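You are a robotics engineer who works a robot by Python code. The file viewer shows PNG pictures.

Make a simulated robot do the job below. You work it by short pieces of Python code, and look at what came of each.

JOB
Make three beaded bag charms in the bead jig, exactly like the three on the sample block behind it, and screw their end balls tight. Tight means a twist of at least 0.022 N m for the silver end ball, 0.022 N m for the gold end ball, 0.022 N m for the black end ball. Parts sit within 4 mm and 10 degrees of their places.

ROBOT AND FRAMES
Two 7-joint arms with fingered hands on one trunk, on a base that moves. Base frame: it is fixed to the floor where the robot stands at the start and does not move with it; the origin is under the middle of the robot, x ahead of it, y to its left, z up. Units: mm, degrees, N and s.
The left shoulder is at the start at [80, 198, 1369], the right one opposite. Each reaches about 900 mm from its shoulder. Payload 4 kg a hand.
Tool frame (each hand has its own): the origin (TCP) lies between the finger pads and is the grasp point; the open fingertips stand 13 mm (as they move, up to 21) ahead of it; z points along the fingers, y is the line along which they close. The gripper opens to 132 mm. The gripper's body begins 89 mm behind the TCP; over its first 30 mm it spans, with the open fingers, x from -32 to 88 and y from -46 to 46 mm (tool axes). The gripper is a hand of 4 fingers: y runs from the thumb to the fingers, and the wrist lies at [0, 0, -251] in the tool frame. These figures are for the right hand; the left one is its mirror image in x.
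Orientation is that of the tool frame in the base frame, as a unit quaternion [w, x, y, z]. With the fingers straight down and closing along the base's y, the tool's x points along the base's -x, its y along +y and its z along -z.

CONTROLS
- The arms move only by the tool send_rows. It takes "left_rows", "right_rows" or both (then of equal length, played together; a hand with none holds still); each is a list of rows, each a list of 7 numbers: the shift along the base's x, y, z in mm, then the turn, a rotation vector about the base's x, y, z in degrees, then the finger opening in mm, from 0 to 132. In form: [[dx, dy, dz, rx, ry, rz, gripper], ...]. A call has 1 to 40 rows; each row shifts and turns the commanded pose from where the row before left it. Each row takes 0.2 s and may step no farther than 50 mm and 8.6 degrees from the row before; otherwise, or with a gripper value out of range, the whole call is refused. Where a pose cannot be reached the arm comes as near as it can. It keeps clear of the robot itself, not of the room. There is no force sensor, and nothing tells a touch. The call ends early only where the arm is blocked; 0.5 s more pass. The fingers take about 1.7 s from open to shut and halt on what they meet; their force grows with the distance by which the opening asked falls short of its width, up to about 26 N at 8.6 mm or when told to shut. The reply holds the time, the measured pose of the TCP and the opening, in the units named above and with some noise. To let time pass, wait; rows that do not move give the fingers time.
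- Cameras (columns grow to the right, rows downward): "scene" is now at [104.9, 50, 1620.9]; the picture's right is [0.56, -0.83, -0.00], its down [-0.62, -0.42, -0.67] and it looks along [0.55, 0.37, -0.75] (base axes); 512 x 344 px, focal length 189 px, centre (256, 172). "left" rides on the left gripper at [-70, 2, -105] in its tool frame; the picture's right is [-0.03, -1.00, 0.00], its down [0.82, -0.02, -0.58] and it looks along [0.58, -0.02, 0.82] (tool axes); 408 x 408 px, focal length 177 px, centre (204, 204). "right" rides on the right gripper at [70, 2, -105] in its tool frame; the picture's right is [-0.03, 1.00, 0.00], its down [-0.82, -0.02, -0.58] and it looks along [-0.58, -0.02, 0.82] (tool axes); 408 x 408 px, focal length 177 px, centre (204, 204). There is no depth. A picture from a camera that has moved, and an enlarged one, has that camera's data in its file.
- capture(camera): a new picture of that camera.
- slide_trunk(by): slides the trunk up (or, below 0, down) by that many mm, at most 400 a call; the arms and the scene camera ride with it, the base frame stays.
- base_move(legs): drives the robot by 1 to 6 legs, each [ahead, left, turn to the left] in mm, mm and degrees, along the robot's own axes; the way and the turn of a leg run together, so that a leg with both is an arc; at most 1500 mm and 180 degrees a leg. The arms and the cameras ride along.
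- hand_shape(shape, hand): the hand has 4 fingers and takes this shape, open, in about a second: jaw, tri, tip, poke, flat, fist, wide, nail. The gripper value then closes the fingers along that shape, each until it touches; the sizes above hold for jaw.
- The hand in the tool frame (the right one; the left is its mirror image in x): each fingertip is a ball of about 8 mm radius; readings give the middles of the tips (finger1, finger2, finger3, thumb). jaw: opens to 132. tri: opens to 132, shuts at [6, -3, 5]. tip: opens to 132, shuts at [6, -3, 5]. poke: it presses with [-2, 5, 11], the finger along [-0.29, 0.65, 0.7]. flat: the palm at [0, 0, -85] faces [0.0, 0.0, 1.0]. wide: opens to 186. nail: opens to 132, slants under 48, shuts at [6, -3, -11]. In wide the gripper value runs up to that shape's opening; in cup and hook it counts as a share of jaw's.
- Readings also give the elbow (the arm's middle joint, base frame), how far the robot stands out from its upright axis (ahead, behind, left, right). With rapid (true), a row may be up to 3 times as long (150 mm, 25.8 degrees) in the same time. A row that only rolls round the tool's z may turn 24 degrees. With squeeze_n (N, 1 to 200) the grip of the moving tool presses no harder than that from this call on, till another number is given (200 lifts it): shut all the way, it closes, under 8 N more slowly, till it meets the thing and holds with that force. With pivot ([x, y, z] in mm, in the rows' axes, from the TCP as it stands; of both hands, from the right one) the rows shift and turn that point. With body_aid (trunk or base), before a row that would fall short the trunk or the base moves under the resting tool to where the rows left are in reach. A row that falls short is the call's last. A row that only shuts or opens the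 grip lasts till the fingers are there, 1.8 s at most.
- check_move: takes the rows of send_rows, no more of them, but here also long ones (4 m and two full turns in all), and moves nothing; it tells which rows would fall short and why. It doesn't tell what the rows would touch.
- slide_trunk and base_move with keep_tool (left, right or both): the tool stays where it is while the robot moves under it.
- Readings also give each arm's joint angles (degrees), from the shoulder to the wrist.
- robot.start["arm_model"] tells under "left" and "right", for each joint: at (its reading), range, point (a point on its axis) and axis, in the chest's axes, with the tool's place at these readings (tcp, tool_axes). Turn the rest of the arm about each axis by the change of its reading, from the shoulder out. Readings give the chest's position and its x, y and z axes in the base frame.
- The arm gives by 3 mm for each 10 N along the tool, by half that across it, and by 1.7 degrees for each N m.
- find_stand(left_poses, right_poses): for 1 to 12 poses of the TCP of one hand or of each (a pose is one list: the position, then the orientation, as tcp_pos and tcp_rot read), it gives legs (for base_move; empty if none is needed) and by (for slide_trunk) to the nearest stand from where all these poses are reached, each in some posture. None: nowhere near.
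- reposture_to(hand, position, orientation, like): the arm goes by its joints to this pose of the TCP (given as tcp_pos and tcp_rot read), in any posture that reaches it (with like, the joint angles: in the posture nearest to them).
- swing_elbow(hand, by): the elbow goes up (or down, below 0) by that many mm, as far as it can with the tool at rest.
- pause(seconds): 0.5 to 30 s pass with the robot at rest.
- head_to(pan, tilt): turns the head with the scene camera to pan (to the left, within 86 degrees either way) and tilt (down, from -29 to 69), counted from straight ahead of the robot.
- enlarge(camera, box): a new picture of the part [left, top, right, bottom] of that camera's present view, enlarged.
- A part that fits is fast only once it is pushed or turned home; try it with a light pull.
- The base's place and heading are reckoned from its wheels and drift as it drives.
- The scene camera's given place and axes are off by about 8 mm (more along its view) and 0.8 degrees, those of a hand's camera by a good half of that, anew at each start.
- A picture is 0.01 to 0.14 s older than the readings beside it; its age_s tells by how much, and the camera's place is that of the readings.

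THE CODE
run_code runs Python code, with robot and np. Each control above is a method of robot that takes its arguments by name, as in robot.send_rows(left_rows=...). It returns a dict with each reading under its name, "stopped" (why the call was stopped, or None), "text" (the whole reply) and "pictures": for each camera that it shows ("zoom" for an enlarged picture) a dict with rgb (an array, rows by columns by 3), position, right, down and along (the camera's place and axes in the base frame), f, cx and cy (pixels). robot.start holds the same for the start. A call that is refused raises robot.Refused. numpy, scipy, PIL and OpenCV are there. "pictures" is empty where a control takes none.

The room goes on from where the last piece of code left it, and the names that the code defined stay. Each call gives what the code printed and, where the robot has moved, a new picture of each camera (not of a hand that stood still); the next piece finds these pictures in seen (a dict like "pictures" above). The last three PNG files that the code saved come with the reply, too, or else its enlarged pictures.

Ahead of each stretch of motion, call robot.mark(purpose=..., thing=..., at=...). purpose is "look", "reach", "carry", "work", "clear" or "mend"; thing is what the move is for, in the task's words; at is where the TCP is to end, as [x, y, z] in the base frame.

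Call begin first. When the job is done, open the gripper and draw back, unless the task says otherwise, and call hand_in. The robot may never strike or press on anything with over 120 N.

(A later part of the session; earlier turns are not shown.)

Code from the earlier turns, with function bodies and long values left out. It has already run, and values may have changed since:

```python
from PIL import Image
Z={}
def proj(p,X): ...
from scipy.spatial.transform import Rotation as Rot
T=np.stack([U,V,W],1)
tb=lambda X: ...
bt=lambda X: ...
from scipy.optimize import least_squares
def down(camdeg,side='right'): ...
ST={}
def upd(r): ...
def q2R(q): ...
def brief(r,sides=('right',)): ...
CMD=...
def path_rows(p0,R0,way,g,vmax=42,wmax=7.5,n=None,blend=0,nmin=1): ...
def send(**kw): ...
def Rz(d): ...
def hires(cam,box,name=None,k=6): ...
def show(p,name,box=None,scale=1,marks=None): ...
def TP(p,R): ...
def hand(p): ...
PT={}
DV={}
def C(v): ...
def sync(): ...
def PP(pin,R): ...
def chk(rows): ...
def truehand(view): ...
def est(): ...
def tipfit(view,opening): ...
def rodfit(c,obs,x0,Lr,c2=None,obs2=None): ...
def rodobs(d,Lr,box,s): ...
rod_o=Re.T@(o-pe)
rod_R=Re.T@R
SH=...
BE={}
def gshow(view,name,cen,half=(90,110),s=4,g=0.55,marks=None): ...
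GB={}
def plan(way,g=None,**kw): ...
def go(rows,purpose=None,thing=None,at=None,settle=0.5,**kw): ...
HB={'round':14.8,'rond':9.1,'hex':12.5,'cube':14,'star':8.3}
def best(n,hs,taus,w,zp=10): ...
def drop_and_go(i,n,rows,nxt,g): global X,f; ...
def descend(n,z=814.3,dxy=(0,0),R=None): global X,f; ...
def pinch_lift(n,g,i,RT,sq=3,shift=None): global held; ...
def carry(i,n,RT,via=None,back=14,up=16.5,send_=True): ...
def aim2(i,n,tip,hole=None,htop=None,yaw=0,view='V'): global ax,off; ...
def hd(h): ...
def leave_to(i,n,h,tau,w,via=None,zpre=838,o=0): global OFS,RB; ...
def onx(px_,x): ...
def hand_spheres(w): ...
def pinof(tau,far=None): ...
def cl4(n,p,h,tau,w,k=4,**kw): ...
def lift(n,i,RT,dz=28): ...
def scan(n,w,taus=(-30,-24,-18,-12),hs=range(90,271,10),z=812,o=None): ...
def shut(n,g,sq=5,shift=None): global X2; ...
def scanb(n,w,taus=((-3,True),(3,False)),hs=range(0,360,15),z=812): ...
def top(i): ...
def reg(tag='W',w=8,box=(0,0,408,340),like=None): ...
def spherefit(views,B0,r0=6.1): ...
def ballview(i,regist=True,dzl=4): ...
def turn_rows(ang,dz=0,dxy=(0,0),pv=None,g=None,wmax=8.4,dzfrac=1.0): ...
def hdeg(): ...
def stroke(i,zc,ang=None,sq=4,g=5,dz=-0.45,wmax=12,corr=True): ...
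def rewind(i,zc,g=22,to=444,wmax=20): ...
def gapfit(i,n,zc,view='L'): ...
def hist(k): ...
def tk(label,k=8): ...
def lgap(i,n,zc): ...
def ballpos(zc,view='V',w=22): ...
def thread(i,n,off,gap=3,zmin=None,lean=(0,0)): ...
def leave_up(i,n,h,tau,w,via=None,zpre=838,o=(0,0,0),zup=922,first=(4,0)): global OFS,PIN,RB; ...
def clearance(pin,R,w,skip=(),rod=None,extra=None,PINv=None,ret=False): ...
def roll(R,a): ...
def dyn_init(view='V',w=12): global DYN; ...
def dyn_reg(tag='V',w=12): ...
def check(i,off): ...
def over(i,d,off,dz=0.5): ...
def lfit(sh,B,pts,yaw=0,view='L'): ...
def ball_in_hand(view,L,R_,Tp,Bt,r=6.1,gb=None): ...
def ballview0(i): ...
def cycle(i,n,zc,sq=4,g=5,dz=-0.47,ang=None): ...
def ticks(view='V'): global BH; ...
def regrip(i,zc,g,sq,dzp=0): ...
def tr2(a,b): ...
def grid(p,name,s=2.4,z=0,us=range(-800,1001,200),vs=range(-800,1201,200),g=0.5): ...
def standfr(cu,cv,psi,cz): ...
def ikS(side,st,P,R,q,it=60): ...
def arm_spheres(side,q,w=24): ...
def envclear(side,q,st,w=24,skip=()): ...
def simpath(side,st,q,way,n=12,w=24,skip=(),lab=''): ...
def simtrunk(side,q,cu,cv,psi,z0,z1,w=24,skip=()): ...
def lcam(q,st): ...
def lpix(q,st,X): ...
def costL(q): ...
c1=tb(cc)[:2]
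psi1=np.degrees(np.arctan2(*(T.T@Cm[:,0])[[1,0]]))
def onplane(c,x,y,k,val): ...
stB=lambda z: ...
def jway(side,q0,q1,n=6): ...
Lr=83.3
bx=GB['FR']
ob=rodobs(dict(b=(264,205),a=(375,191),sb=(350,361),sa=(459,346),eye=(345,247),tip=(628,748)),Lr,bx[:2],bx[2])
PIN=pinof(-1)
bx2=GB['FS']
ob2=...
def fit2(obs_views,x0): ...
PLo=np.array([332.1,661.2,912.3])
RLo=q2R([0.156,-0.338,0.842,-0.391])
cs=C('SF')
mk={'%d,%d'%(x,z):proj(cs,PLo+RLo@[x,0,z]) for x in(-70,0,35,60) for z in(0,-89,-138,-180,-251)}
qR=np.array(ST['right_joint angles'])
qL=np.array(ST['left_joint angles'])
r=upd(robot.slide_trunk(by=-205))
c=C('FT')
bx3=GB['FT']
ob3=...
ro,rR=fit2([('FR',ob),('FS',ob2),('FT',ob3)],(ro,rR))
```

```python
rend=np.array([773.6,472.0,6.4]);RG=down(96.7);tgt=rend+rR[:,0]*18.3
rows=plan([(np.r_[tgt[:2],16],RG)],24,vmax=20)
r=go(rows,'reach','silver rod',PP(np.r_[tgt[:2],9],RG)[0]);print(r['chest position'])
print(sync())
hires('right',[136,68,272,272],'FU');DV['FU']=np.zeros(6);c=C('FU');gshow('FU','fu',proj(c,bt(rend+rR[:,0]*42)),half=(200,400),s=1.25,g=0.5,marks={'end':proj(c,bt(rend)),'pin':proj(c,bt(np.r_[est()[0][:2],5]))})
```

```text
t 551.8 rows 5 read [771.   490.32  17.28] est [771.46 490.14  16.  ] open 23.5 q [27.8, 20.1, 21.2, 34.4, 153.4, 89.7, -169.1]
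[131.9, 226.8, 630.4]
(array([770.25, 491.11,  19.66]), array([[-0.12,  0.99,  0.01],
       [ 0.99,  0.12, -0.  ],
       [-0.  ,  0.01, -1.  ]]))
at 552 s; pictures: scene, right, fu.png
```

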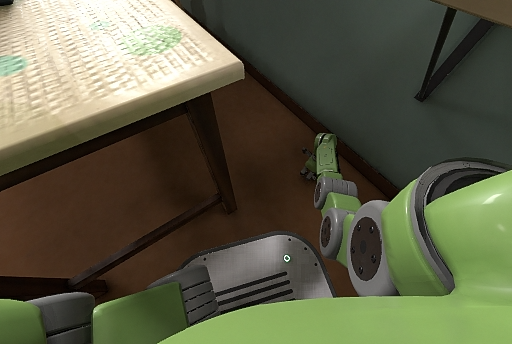

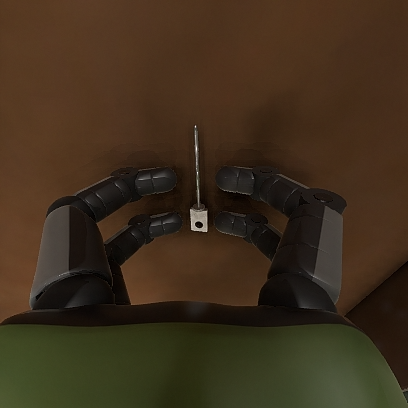

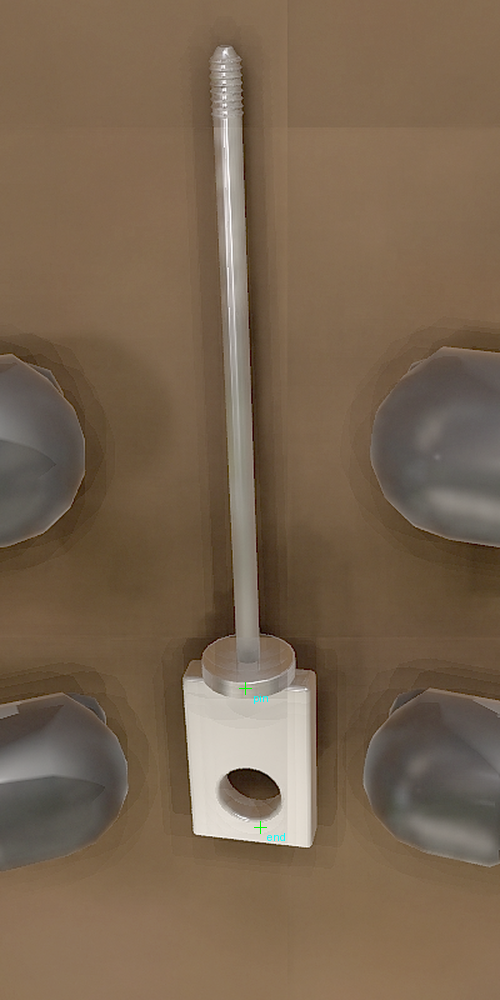

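```python
bx4=GB['FU'];ob4=rodobs(dict(a=(193,835),b=(306,846),sa=(183,678),sb=(304,689),eye=(249,796),tip=(225,48),base=(248,657)),Lr,bx4[:2],bx4[2])
def rod_in_hand(view,ob_,x0):
    global rod_o,rod_R
    o,R=rodfit(C(view),ob_,x0,Lr);P,Rh=truehand(view);pe=tb(P+Rh@PIN);Rh=T.T@Rh
    rod_o=Rh.T@(o-pe);rod_R=Rh.T@R
    print('in hand: end',rod_o,'18mm',rod_o+18*rod_R[:,0],'collar',rod_o+22.3*rod_R[:,0],'tip',rod_o+Lr*rod_R[:,0],'| yaw %.1f tipdown %.1f roll %.1f'%tuple(np.degrees([rod_R[1,0],rod_R[2,0],rod_R[2,1]])));return o,R
o4,R4=rod_in_hand('FU',ob4,(rend,rR))
_=rod_in_hand('FT',ob3,(rend,rR))
_=tipfit
```

```text
rod fit rms 0.82 end [772.75 472.39   7.56] axis [-0.12  0.99 -0.1 ] width [-0.97 -0.14 -0.19] tip [762.84 554.71  -0.42] sd [0.08 0.17 0.19 1.   0.65 0.19]
in hand: end [-18.88   0.17  12.11] 18mm [-0.96  0.17 13.82] collar [ 3.32  0.16 14.23] tip [64.04  0.15 20.03] | yaw -0.0 tipdown 5.4 roll 10.7
rod fit rms 0.59 end [773.63 471.87   6.42] axis [-0.12  0.99 -0.09] width [-0.97 -0.14 -0.22] tip [763.75 554.26  -0.86] sd [0.1  0.18 0.36 1.6  1.05 0.36]
in hand: end [-18.89   2.72  64.96] 18mm [-1.08  0.68 66.59] collar [ 3.17  0.19 66.98] tip [63.53 -6.75 72.49] | yaw -6.5 tipdown 5.2 roll 12.4
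at 552 s; pictures: none, as the robot has not moved
```

```python
RM=dict(Lr=83.3,hw=6.7,xs=21.1,xe=6.7,xb=23.6)
def rmodel(m): return dict(tip=(m['Lr'],0,0),a=(0,m['hw'],1.8),b=(0,-m['hw'],1.8),eye=(m['xe'],0,2),base=(m['xb'],0,0),sa=(m['xs'],m['hw'],1.8),sb=(m['xs'],-m['hw'],1.8))
raw={'FR':(bx,dict(b=(264,205),a=(375,191),sb=(350,361),sa=(459,346),eye=(345,247),tip=(628,748))),
'FS':(bx2,dict(a=(329,925),b=(442,916),sa=(302,728),sb=(421,714),eye=(375,860),tip=(282,70),base=(357,700))),
'FT':(bx3,dict(a=(230,819),b=(335,818),sa=(203,659),sb=(314,657),eye=(276,771),tip=(173,62),base=(258,635))),
'FU':(bx4,dict(a=(193,835),b=(306,846),sa=(183,678),sb=(304,689),eye=(249,796),tip=(225,48),base=(248,657)))}
def fcal(x,ret=False):
    m=dict(zip(RM,x[:5]));M=rmodel(m);R=Rz(x[5])@Rot.from_euler('y',x[6],degrees=True).as_matrix()@Rot.from_euler('x',x[7],degrees=True).as_matrix()
    o=np.r_[x[8:10],5.0]-R[:,0]*22.3;res=[[(x[6]-3.1)/0.3]]
    for j,(v,(b,d)) in enumerate(raw.items()):
        sh=x[10+3*j:13+3*j];res+=[proj(C(v),bt(o+sh+R@np.array(M[k],float)))-(b[0]+p[0]/b[2],b[1]+p[1]/b[2]) for k,p in d.items()]+[sh/1.3]
    return (m,o,R) if ret else np.concatenate(res)
s=least_squares(fcal,np.r_[list(RM.values()),96.7,3.1,-12,770,494.6,np.zeros(12)]);print(s.x,'rms %.2f'%np.sqrt((s.fun**2).mean()))
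m,o,R=fcal(s.x,True);o=o+s.x[19:22];P,Rh=truehand('FU');pe=tb(P+Rh@PIN);Rh=T.T@Rh;print('collar in hand',Rh.T@(o+22.3*R[:,0]-pe),'end',Rh.T@(o-pe),'vertical',(o+22.3*R[:,0]-pe)[2])
```

```text
[ 83.64   6.64  21.6    6.67  23.73  96.72   3.25 -10.78 770.35 494.45   0.16   0.75   0.5   -0.57  -0.1   -0.07   0.65  -0.72  -0.34  -0.24   0.08
   1.1 ] rms 0.51
collar in hand [ 3.41  0.19 13.56] end [-18.85   0.13  12.31] vertical -13.557808367905448
at 552 s; pictures: none, as the robot has not moved
```

```python
RM=m;Lr=m['Lr']
def rodobs(d,Lr,box,s):
    M=rmodel(RM);return [(M[k],(box[0]+x/s,box[1]+y/s)) for k,(x,y) in d.items()]
r=go([[0,0,z_,0,0,0,24] for z_ in(-4,-4,-2.2)])
def rodshot(tag,cen=(24,0,4),s=1.25):
    hires('right',[136,68,272,272],tag);DV[tag]=np.zeros(6);c=C(tag);P,Rh=hand(tag)
    gshow(tag,'fu',proj(c,P+Rh@(PIN+cen)),half=(200,420),s=s,g=0.5)
rodshot('FV');print(sync())
```

```text
t 553.4 rows 3 read [770.31 491.29   8.43] est [770.25 491.11   9.46] open 23.6 q [27.8, 22.2, 18.6, 32.6, 154.5, 87.1, -168.0]
(array([769.49, 491.4 ,   8.21]), array([[-0.12,  0.99,  0.  ],
       [ 0.99,  0.12,  0.  ],
       [-0.  ,  0.  , -1.  ]]))
at 553 s; pictures: scene, right, fu.png
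```

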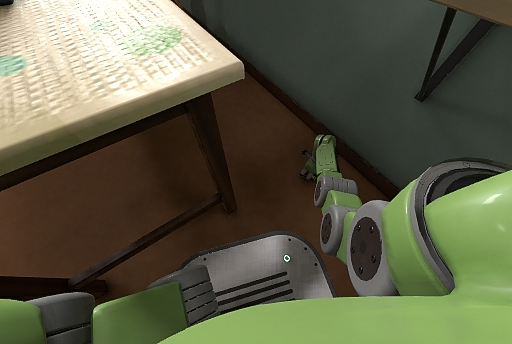

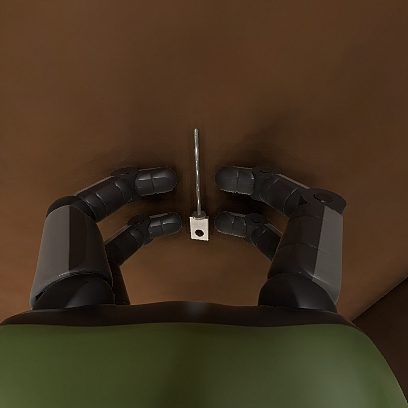

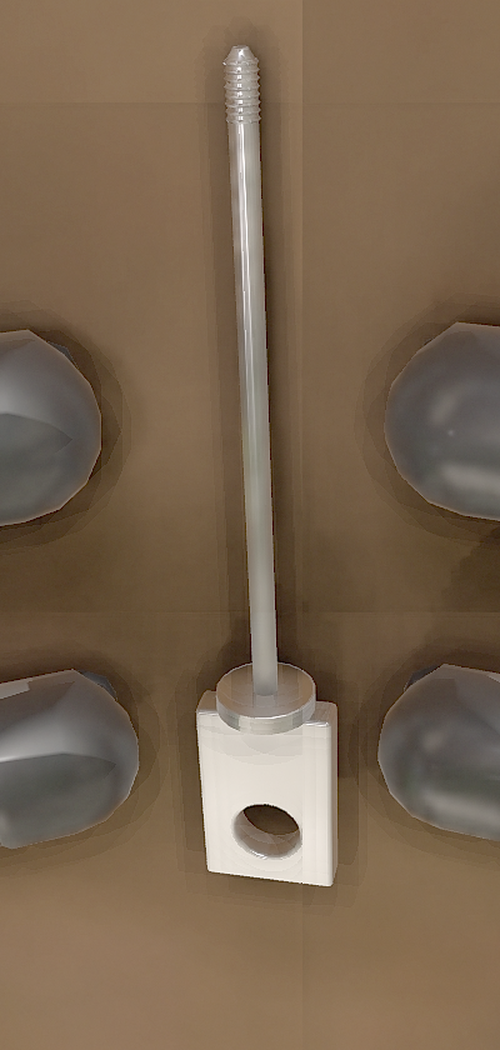

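```python
def rfit(view,d,x0=None):
    b=GB[view];P,Rh=truehand(view);pe=tb(P+Rh@PIN);Rh=T.T@Rh
    return rod_in_hand(view,rodobs(d,Lr,b[:2],b[2]),x0 or (pe+Rh@[-19,0,3],Rh@np.diag([1,-1,-1.])))
_=rfit('FV',dict(a=(208,872),b=(328,886),sa=(197,712),sb=(326,725),eye=(266,832),tip=(239,48),base=(266,688)))
_=rfit('FU',raw['FU'][1])
print(ST['right_fingertips'])
```

```text
rod fit rms 0.67 end [772.44 472.92   5.94] axis [-0.12  0.99 -0.06] width [-0.97 -0.13 -0.19] tip [762.55 555.82   0.94] sd [0.07 0.19 0.17 0.86 0.57 0.13]
in hand: end [-18.7    0.77   2.27] 18mm [-0.73  0.74  3.34] collar [3.56 0.73 3.6 ] tip [64.79  0.62  7.26] | yaw -0.1 tipdown 3.4 roll 10.7
rod fit rms 0.58 end [772.73 472.29   7.34] axis [-0.12  0.99 -0.07] width [-0.98 -0.13 -0.18] tip [762.88 555.16   1.77] sd [0.08 0.19 0.19 0.98 0.65 0.14]
in hand: end [-18.98   0.14  12.33] 18mm [-1.01  0.16 13.51] collar [ 3.28  0.17 13.8 ] tip [64.48  0.25 17.84] | yaw 0.1 tipdown 3.8 roll 10.0
[[18.1, 19.7, -10.6], [-18.1, 20.0, -11.1], [-18.1, -19.9, -10.5], [18.3, -20.7, -11.0]]
at 553 s; pictures: none, as the robot has not moved
```

```python
r=send(right_rows=[[0,0,0,0,0,0,6]],squeeze_n=5);print(r['clock'],r['right_opening'],r['right_fingertips'])
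r=upd(robot.pause(seconds=0.5));print(r['clock'],r['right_opening'],r['right_fingertips'])
rodshot('FW')
```

```text
554.1 13.0 [[18.7, 13.5, -10.8], [-17.9, 13.7, -11.0], [-17.3, -13.7, -11.3], [18.2, -14.4, -11.3]]
554.6 10.2 [[18.6, 7.9, -12.5], [-19.0, 11.1, -11.8], [-18.1, -12.4, -12.0], [18.5, -12.8, -12.5]]
at 555 s; pictures: scene, right, fu.png
```

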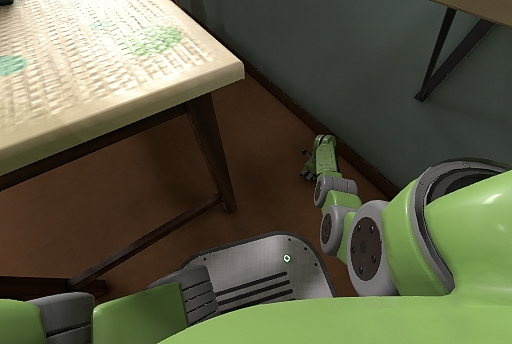

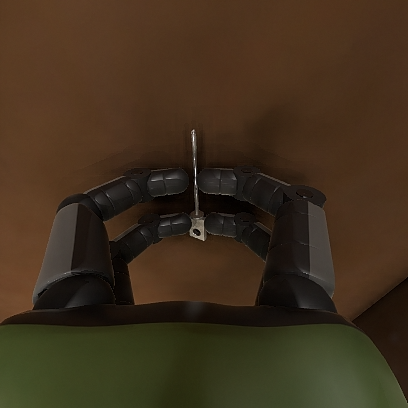

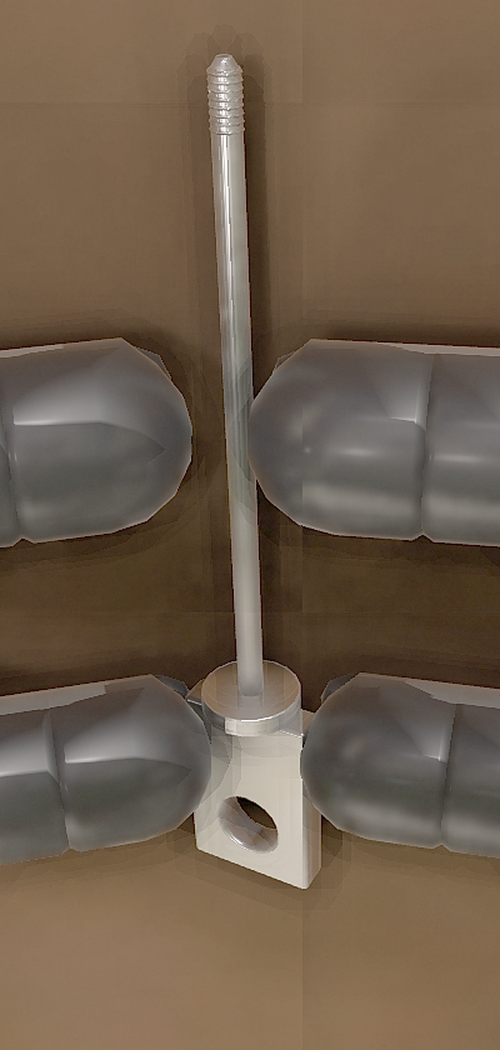

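```python
_=rfit('FW',dict(a=(196,848),b=(303,889),eye=(247,824),tip=(225,56),base=(251,688)))
c=C('FW');P,Rh=hand('FW');gshow('FW','fw',proj(c,P+Rh@(PIN+[-3,0,4])),half=(130,110),s=4,g=0.5)
hires('scene',[280,140,344,204],'SZ',k=6);c=C('SZ');gshow('SZ','sz',proj(c,bt([770,500,15])),half=(110,90),s=4,g=0.4)
```

```text
rod fit rms 0.48 end [770.58 472.58   4.4 ] axis [-0.11  0.99 -0.  ] width [-0.88 -0.1  -0.46] tip [761.39 555.71   4.  ] sd [0.08 0.33 0.27 1.06 0.8  0.26]
in hand: end [-18.72  -0.84   3.84] 18mm [-0.72 -0.73  3.91] collar [ 3.58 -0.7   3.92] tip [64.92 -0.29  4.13] | yaw 0.4 tipdown 0.2 roll 26.3
tile off 0 1 -0.6999999999999886 -0.30000000000001137 1132.4
at 555 s; pictures: fw.png, sz.png
```

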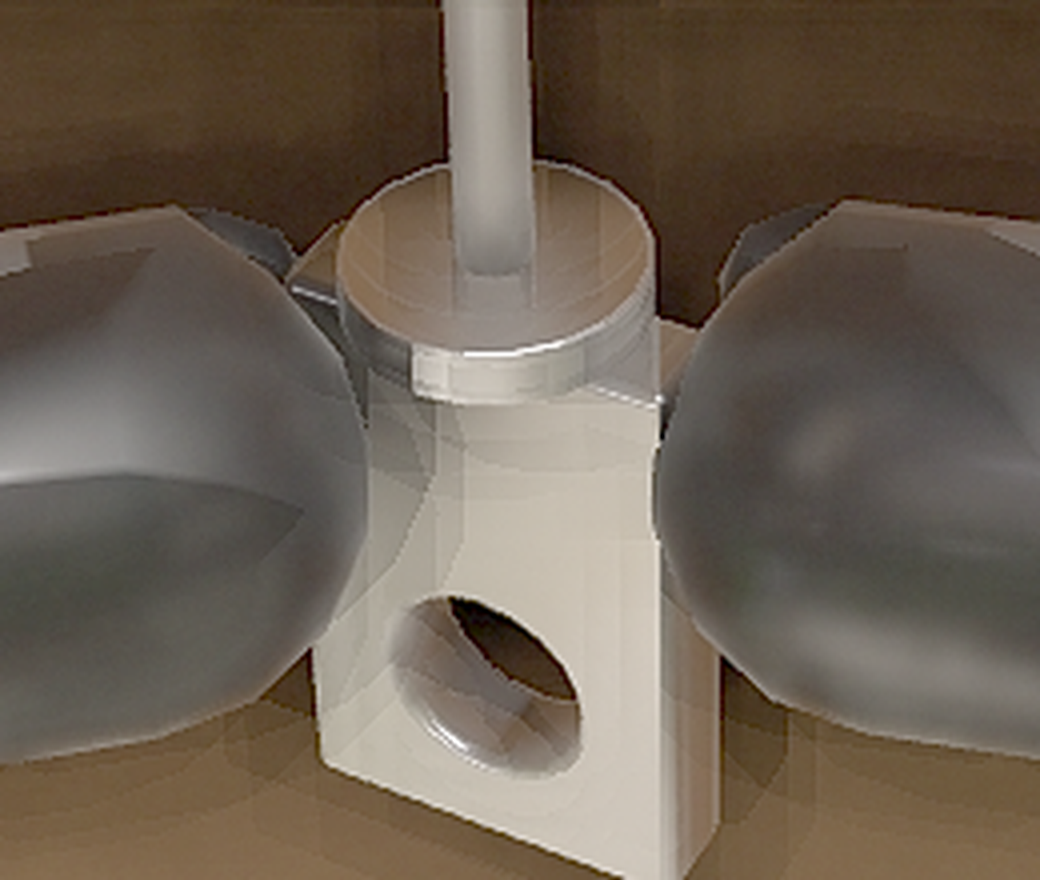

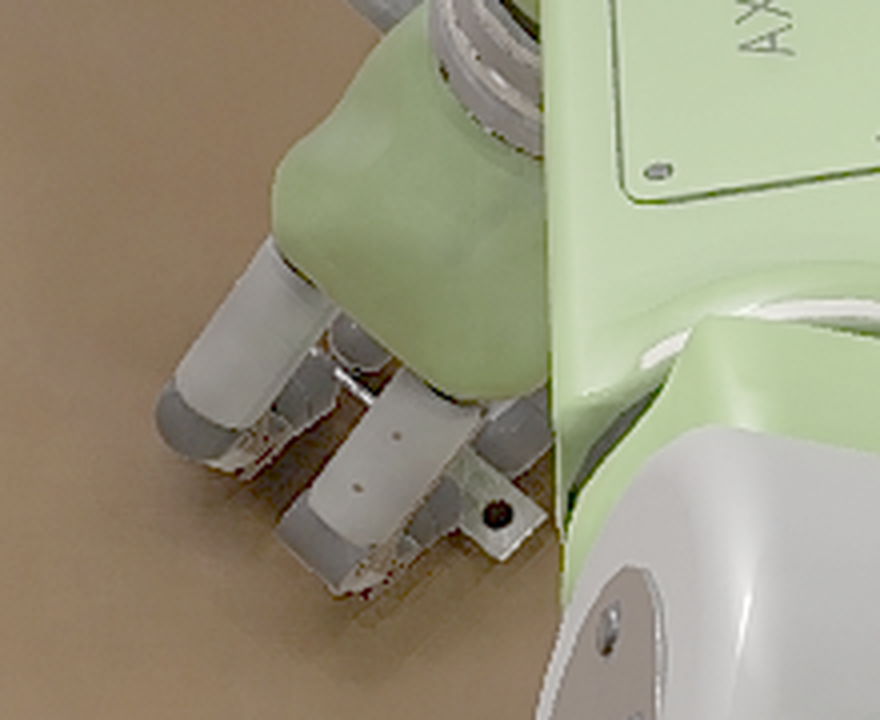

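```python
robot.mark(purpose='carry',thing='silver rod',at=[float(x) for x in bt([856,400,830])])
r=go([[0,0,z_,0,0,0,6] for z_ in(3,6,6)]);print(r['right_fingertips'])
rodshot('FX')
c=C('FX');P,Rh=hand('FX');b_=GB['FX'];gshow('FX','fw',proj(c,P+Rh@(PIN+[-3,0,4])),half=(130,110),s=3,g=0.5);GB['FX']=b_
```

```text
t 556.3 rows 3 read [771.61 490.65  21.99] est [769.49 491.4   23.21] open 6.0 q [27.8, 19.6, 22.0, 34.8, 153.0, 90.8, -169.5]
[[18.0, 10.9, -10.6], [-18.2, 13.3, -9.4], [-18.5, -12.3, -9.5], [18.1, -11.2, -11.1]]
at 556 s; pictures: scene, right, fu.png, fw.png
```

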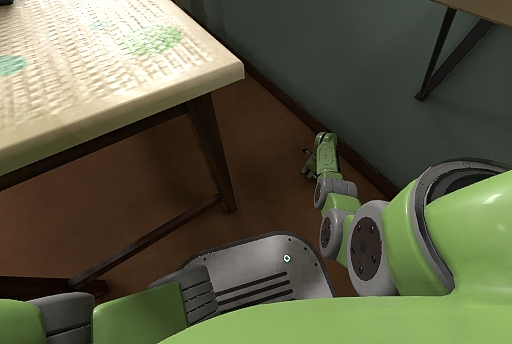

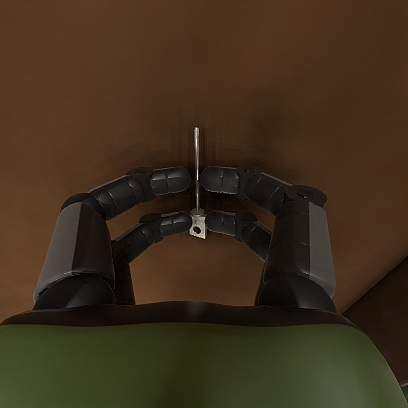

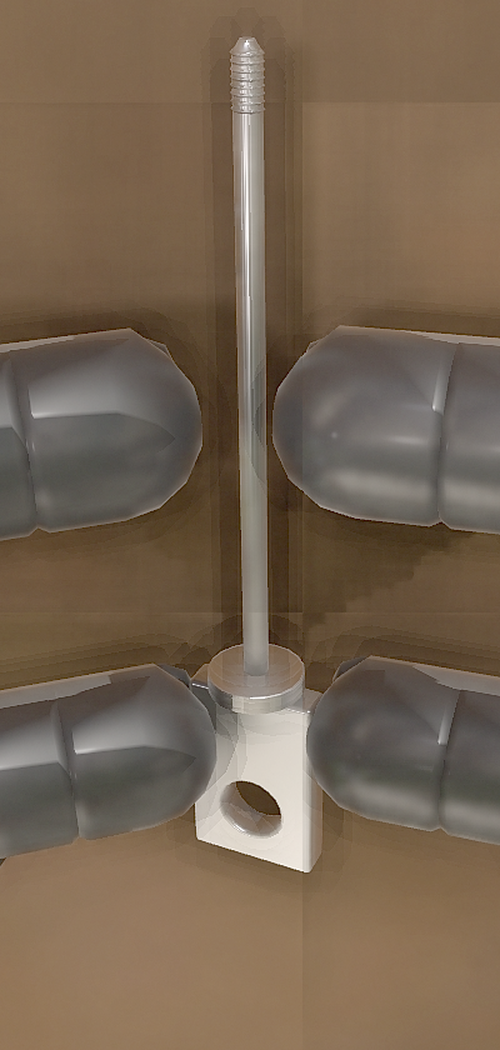

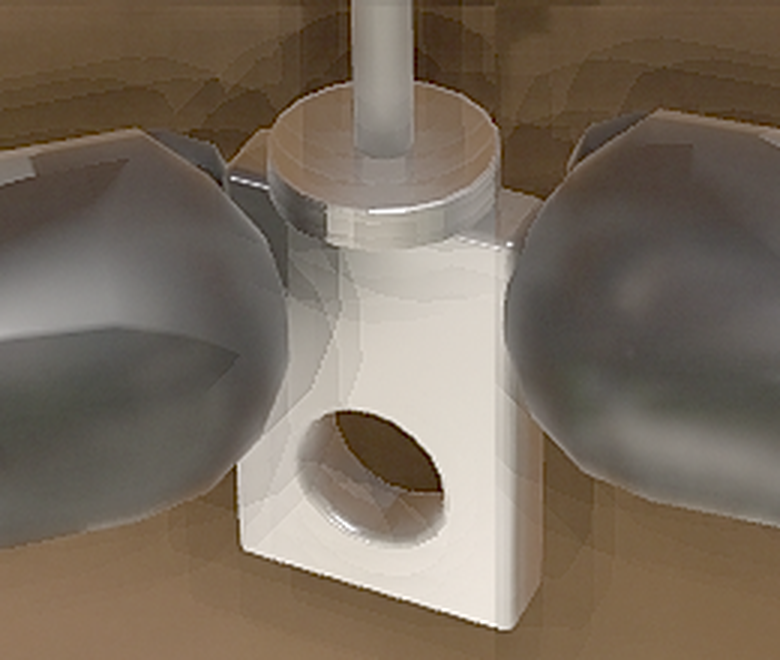

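```python
_=rfit('FX',dict(a=(196,839),b=(308,872),sa=(191,685),sb=(308,713),eye=(251,808),tip=(247,38),base=(256,670)))
sync();pe,Re=est()
rows=plan([(np.r_[770.5,491,76],down(90))],6,vmax=18)
r=go(rows);print(r['right_fingertips']);rodshot('FY')
def flick(v1,v2,name='cmp',box=None,s=1.25):
    a,b=[Z[v]['rgb'].astype(float).mean(2) for v in(v1,v2)];b_=GB[v2];x0,y0=int(b_[0]),int(b_[1])
    im=np.stack([a,b,b],-1)[max(y0,0):y0+840,x0:x0+400];Image.fromarray((255*(im/255)**0.6).astype(np.uint8)).resize((500,1050)).save(name+'.png')
flick('FX','FY')
```

```text
rod fit rms 0.92 end [772.68 471.76  16.53] axis [-0.09  0.99 -0.04] width [-0.92 -0.1  -0.38] tip [764.8  554.98  13.51] sd [0.07 0.21 0.18 0.81 0.56 0.16]
in hand: end [-18.3   -0.76   5.41] 18mm [-0.32 -0.34  6.04] collar [ 3.98 -0.24  6.19] tip [65.27  1.2   8.32] | yaw 1.3 tipdown 2.0 roll 21.3
t 558.4 rows 5 read [769.97 494.17  76.85] est [770.5 491.   76. ] open 6.7 q [27.7, 13.7, 31.9, 40.3, 147.3, 103.9, -168.4]
[[18.0, 10.9, -10.6], [-17.6, 12.3, -11.7], [-18.5, -12.3, -9.5], [18.1, -11.2, -11.1]]
at 558 s; pictures: scene, right, fu.png, cmp.png
```

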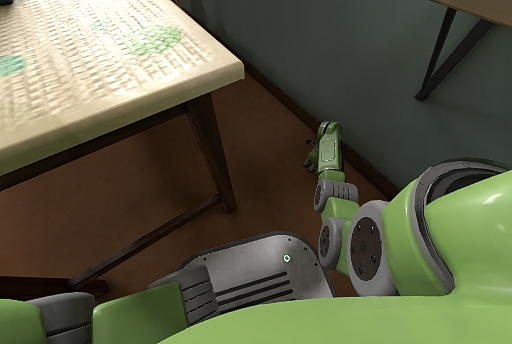

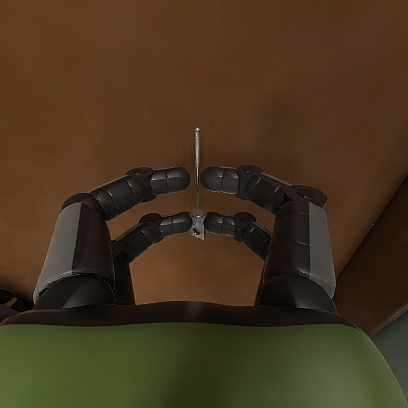

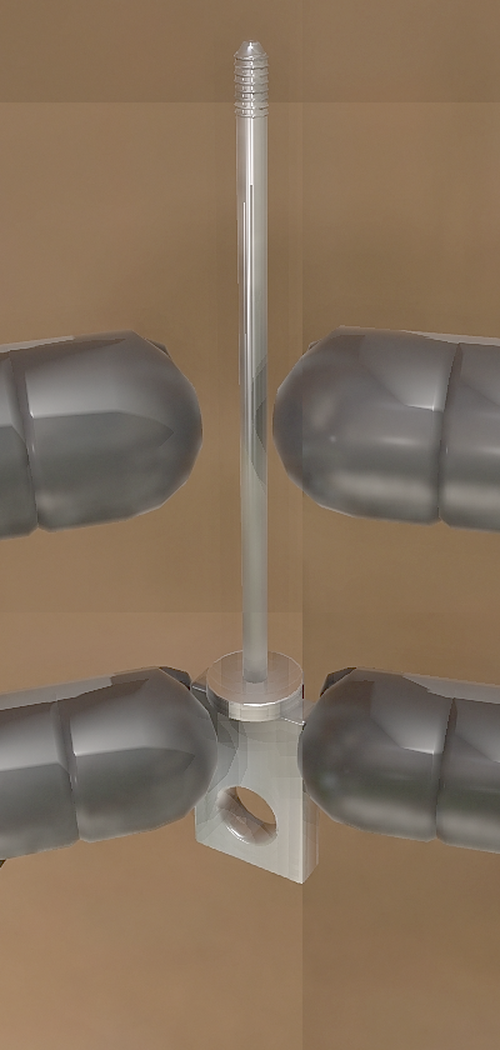

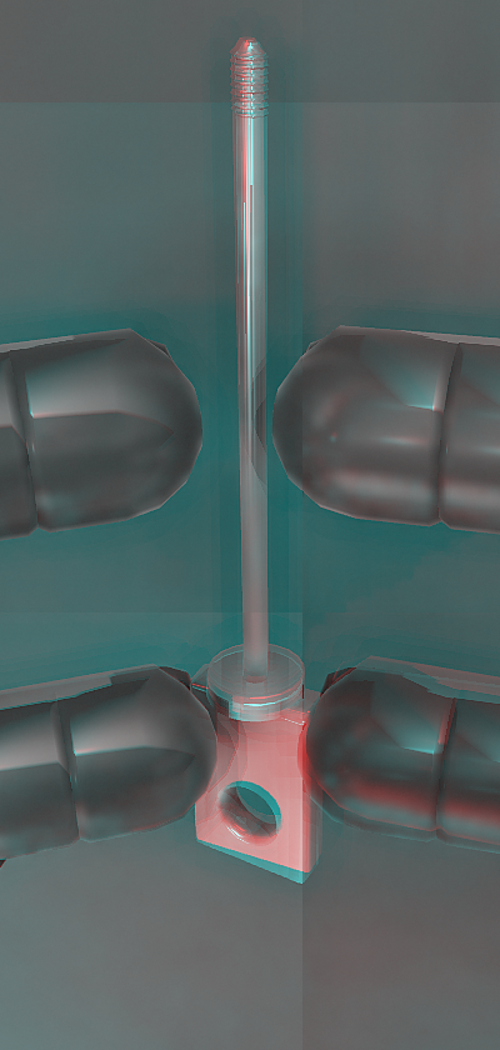

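```python
_=rfit('FY',dict(a=(196,846),b=(302,883),sa=(192,689),sb=(303,724),eye=(247,815),tip=(251,42),base=(255,676)))
r=upd(robot.pause(seconds=3));print(r['right_opening'],r['right_fingertips']);rodshot('FZ');flick('FY','FZ')
c=C('FZ');P,Rh=hand('FZ');b_=GB['FZ'];gshow('FZ','fw',proj(c,P+Rh@(PIN+[-3,0,4])),half=(130,110),s=3,g=0.5);GB['FZ']=b_
```

```text
rod fit rms 1.24 end [769.73 474.46  72.23] axis [ 0.03  1.   -0.06] width [-0.89 -0.   -0.45] tip [772.07 557.93  67.39] sd [0.07 0.19 0.17 0.79 0.55 0.18]
in hand: end [-18.62  -0.97   4.3 ] 18mm [-0.65 -0.44  5.25] collar [ 3.64 -0.32  5.48] tip [64.87  1.47  8.73] | yaw 1.7 tipdown 3.0 roll 25.9
6.2 [[18.0, 10.9, -10.6], [-17.7, 10.5, -11.2], [-18.5, -12.3, -9.5], [18.1, -11.2, -11.1]]
at 561 s; pictures: scene, fu.png, cmp.png, fw.png
```

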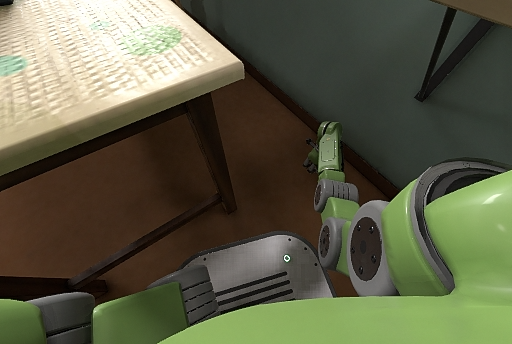

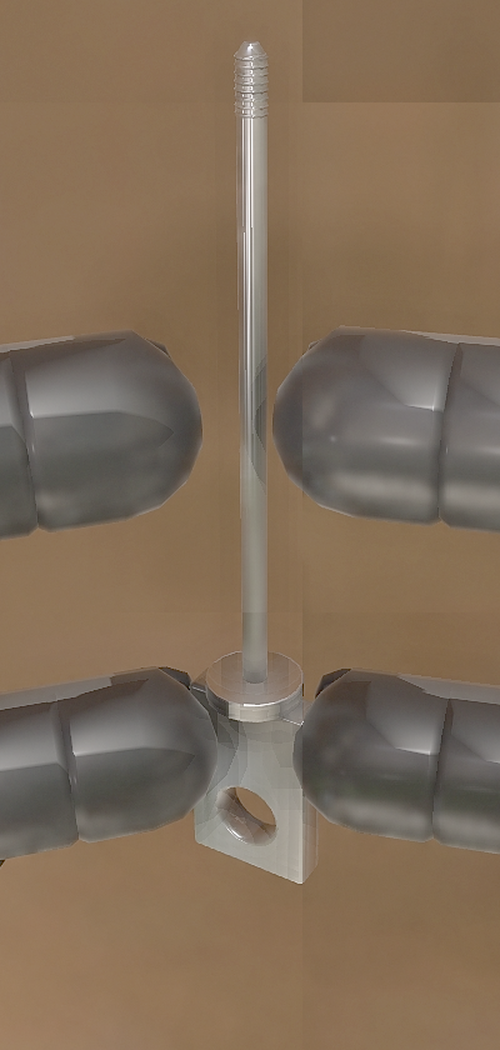

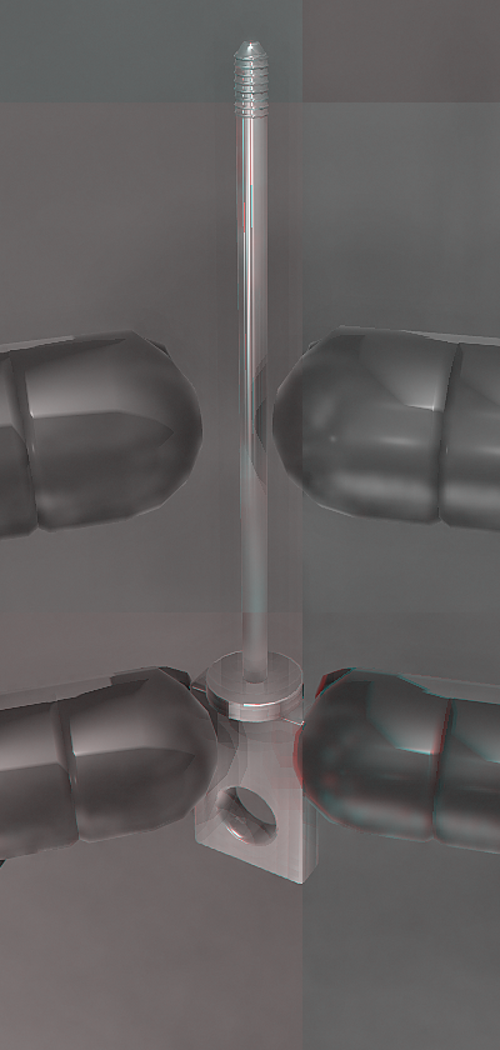

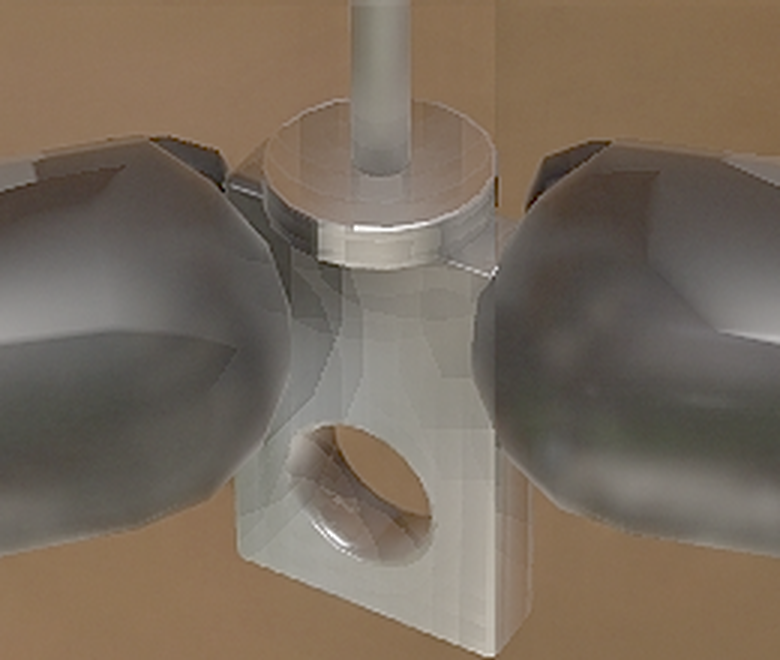

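```python
for k in ['P','R','S','M3','M4','J','K','M','M2','C','D','E','G','H','I0']:
    P_,R_=truehand(k);print(k,np.round(tb(P_+R_@[-18,0,5]),1),np.round(T.T@R_[:,0],2),Z[k]['tips'])
def gam2(k,name,box=None,s=0.6,g=0.6,marks=None):
    p=Z[k];show(dict(p,rgb=(255*(p['rgb']/255.)**g).astype(np.uint8)),name,box=box,scale=s,marks=marks)
gam2('R','k1',s=0.55);gam2('S','k2',s=0.65);gam2('M4','k3',s=0.8)
print({k:np.round(tb(v),1) for k,v in PT.items() if not k.startswith(('c_','d_'))})
```

```text
P [902.9 442.4 837.9] [-0. -1.  0.] [[18.9, 12.6, 4.7], [-18.0, 11.8, 5.2], [-17.6, -11.9, 5.1], [17.6, -11.5, 5.0]]
R [902.4 415.5 826.7] [ 0.01 -1.   -0.  ] [[17.3, 18.2, 5.6], [-17.7, 19.4, 4.5], [-18.2, -17.9, 4.9], [17.4, -19.0, 5.3]]
S [901.2 413.5 818.1] [ 0.01 -1.    0.  ] [[18.5, 16.7, 4.9], [-18.0, 17.2, 4.9], [-17.9, -17.9, 5.8], [18.1, -16.2, 5.1]]
M3 [899.5 413.  842.9] [ 0.01 -1.    0.  ] [[18.0, 10.7, 4.9], [-18.6, 14.4, 5.4], [-18.0, -13.5, 6.1], [18.3, -12.0, 5.2]]
M4 [901.5 414.  830.6] [ 0.01 -1.    0.  ] [[17.9, 5.5, 2.8], [-17.5, 13.3, 4.7], [-18.2, -12.5, 4.5], [17.1, -7.5, 3.9]]
J [858.8 440.8 835. ] [ 0. -1. -0.] [[17.6, 13.2, 4.7], [-18.7, 11.6, 5.3], [-18.7, -12.8, 5.0], [17.4, -11.9, 4.9]]
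K [856.5 413.1 832. ] [ 0. -1. -0.] [[18.1, 18.2, 4.4], [-17.6, 18.6, 5.0], [-18.3, -18.6, 4.9], [17.2, -19.0, 5.6]]
M [857.6 414.4 819.2] [ 0. -1. -0.] [[18.0, 7.0, 1.7], [-17.8, 12.5, 3.8], [-18.3, -13.1, 2.8], [17.0, -8.6, 3.1]]
M2 [857.7 413.  846. ] [-0. -1. -0.] [[18.0, 7.0, 1.7], [-17.8, 12.5, 3.8], [-18.3, -13.1, 2.8], [17.0, -8.6, 3.1]]
C [811.6 379.1 837.7] [ 0. -1.  0.] [[18.3, 14.7, 5.1], [-17.8, 15.7, 5.4], [-17.9, -14.8, 4.5], [17.6, -14.5, 5.9]]
D [811.8 380.2 819.9] [ 0. -1.  0.] [[18.3, 14.7, 5.1], [-17.8, 15.7, 5.4], [-17.9, -14.8, 4.5], [17.6, -14.5, 5.9]]
E [812.  380.8 819.6] [-0. -1.  0.] [[17.6, 5.3, 4.4], [-18.5, 1.7, 3.6], [-17.7, -5.3, 2.8], [18.0, -4.4, 3.6]]
G [856.2 409.9 839.4] [ 0. -1.  0.] [[18.7, 18.0, 5.5], [-18.3, 19.0, 4.5], [-18.0, -19.8, 4.7], [18.2, -20.5, 3.9]]
H [856.6 385.7 817.2] [ 0. -1.  0.] [[18.0, 12.8, 5.4], [-17.6, 13.3, 4.6], [-18.2, -12.5, 5.3], [18.0, -12.9, 5.3]]
I0 [858.2 384.2 818.6] [ 0. -1.  0.] [[17.7, 7.1, 5.0], [-17.4, 7.4, 4.3], [-18.1, -6.1, 5.5], [18.0, -6.6, 5.0]]
{'bk_tip': array([857.3, 346.4, 818.9]), 'gd_tip': array([902.4, 345.2, 818.9]), 'jig_fl': array([708.6, 408.8, 827.5]), 'jig_fr': array([711.3, 189.7, 827.6]), 'jig_nl': array([649.2, 407.9, 827.6]), 's1_fl': array([681.4, 376.2, 827.6]), 's1_fr': array([681.7, 361.2, 827.5]), 's1_nl': array([677. , 376.3, 827.5]), 's1_nr': array([677.2, 361.1, 827.5]), 's2_fl': array([682.4, 306.2, 827.5]), 's2_fr': array([682.5, 291.3, 827.5]), 's2_nl': array([678. , 306.2, 827.5]), 's2_nr': array([678.2, 291.1, 827.5]), 's3_fl': array([683.1, 236.2, 827.6]), 's3_fr': array([683.4, 221.2, 827.5]), 's3_nl': array([679. , 235.8, 827.4]), 's3_nr': array([679.1, 221.1, 827.4]), 'sv_eye': array([811.7, 427.8, 820.8]), 'sv_h_fl': array([818.2, 434.6, 820.7]), 'sv_h_fr':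 array([818.3, 413.2, 820.7]), 'sv_h_nl': array([805. , 434.5, 820.7]), 'sv_h_nr': array([805.1, 413.2, 820.6]), 'sv_tip': array([812.3, 351.1, 819. ]), 'bk_eye': array([856.7, 428.1, 820.7]), 'bk_h_fl': array([863.4, 434.8, 820.8]), 'bk_h_nl': array([849.8, 434.8, 820.7]), 'tr_fa': array([931.5, 358.4, 817.6]), 'tr_fb': array([931.3, 365.4, 817.6]), 'tr_na': array([782.9, 357.2, 817.5]), 'tr_nb': array([782.7, 364.2, 817.5]), 'b_tip': array([857.1, 344.2, 818.9]), 'b_fl': array([864.3, 432.6, 820.5]), 'b_nl': array([851. , 432.8, 820.5]), 'hr_a': array([783. , 421.8, 817.5]), 'hr_b': array([782.3, 428.7, 817.5]), 'g_tip': array([902. , 341.2, 818.9]), 'g_fl': array([908. , 431. , 820.8]), 'g_nl': array([894.8, 431.1, 820.8]), 'tmp': array([678.9, 297.3, 902.1])}
at 561 s; pictures: k1.png, k2.png, k3.png
```

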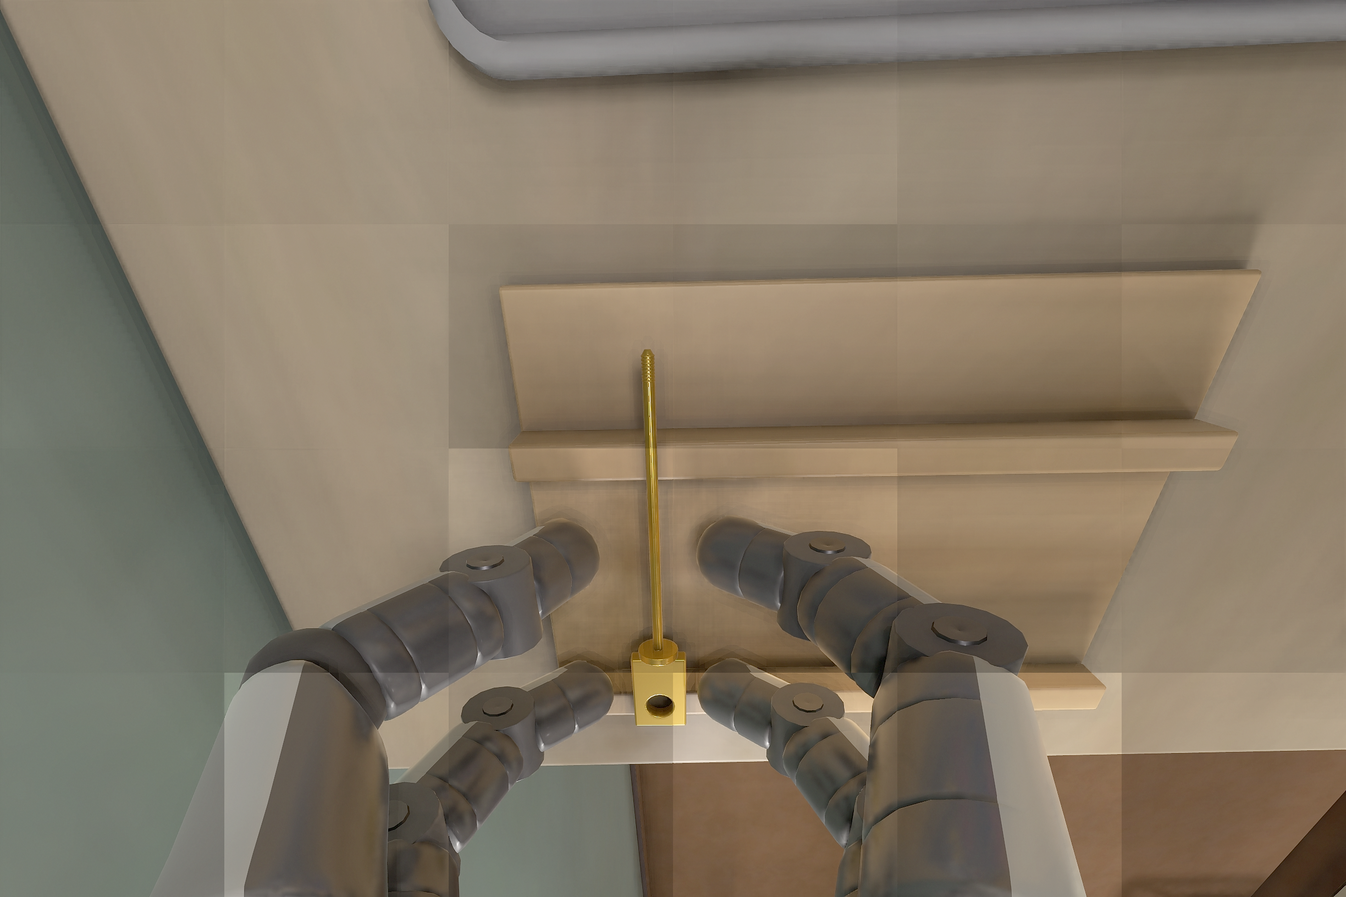

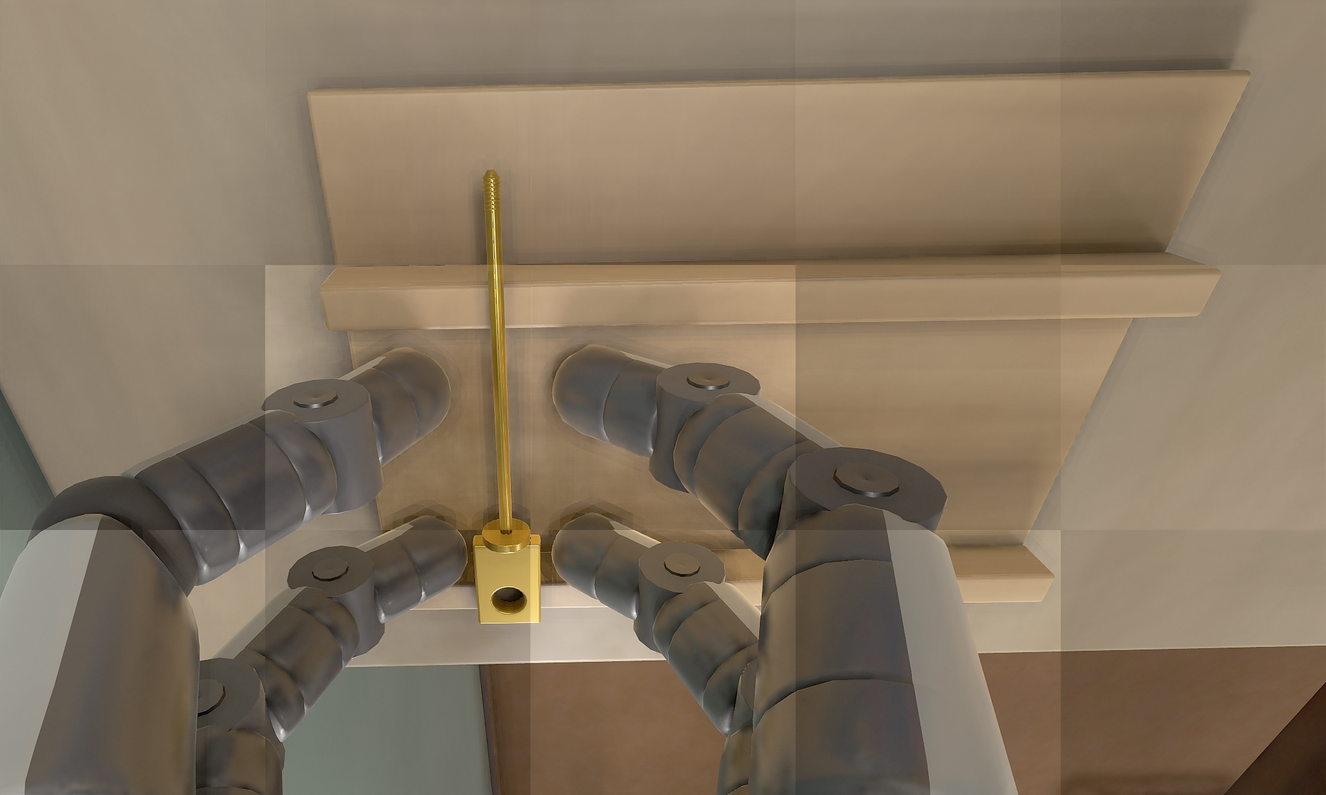

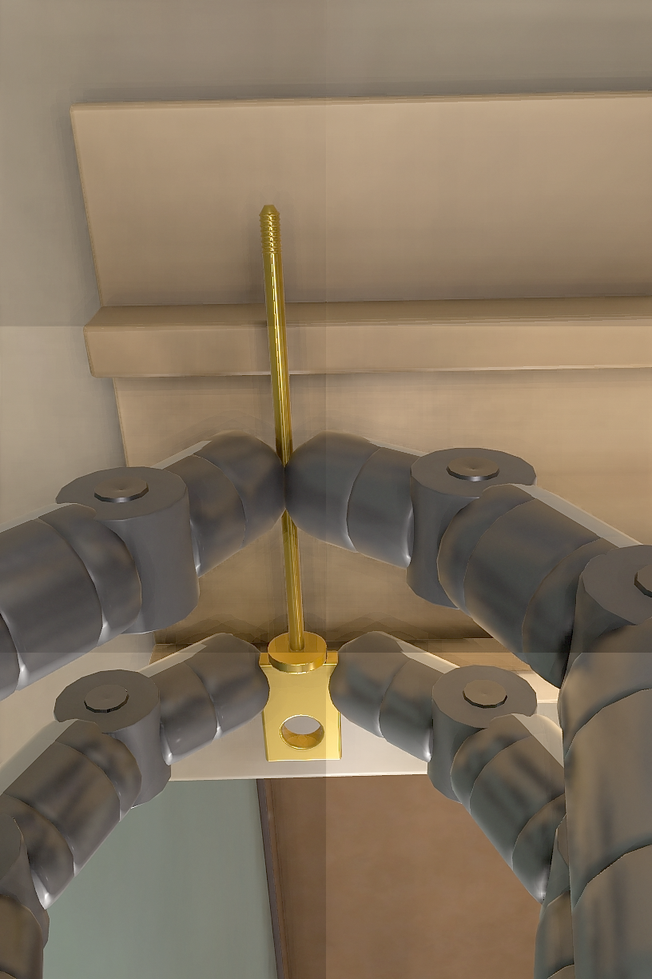

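```python
r=upd(robot.slide_trunk(by=205));brief(r)
rodshot('F1');flick('FZ','F1');sync()
qR=np.array(ST['right_joint angles']);cz=ST['chest position'][2]
BACK=[((680,487,280),down(402)),((560,440,305),down(358)),((480,402,365),down(322)),((448,392,cz-402),down(305))]
q2=simpath('right',stB(cz),qR,BACK,lab='back');simtrunk('right',q2,*c1,psi1,cz,1355)
rows=path_rows(*CMD['right'][:2],[TP(*x) for x in BACK],6,blend=1.8,wmax=7,vmax=32);print(len(rows),chk(rows))
```

```text
t 564.3 stopped None chest [131.7, 227.0, 828.5]
right [515.8, 767.9, 270.3] [0.001, 0.554, 0.832, -0.001] open 6.2 q [27.7, 12.1, 36.2, 37.4, 147.4, 103.7, -168.2]
   tips [[18.0, 10.9, -10.6], [-17.8, 11.8, -11.2], [-18.5, -12.3, -9.5], [18.1, -11.2, -11.1]]
back right [-12. -59.  72. 101. 117. 152. -15.] err 0.0 [('top', 44), ('side2', 45), ('br5', 62), ('br4', 64)]
trunk 828.5 1355 right [('side2', 43), ('top', 44), ('leg', 99), ('stuff', 117)]
23 True
at 564 s; pictures: scene, right, left, fu.png, cmp.png
```

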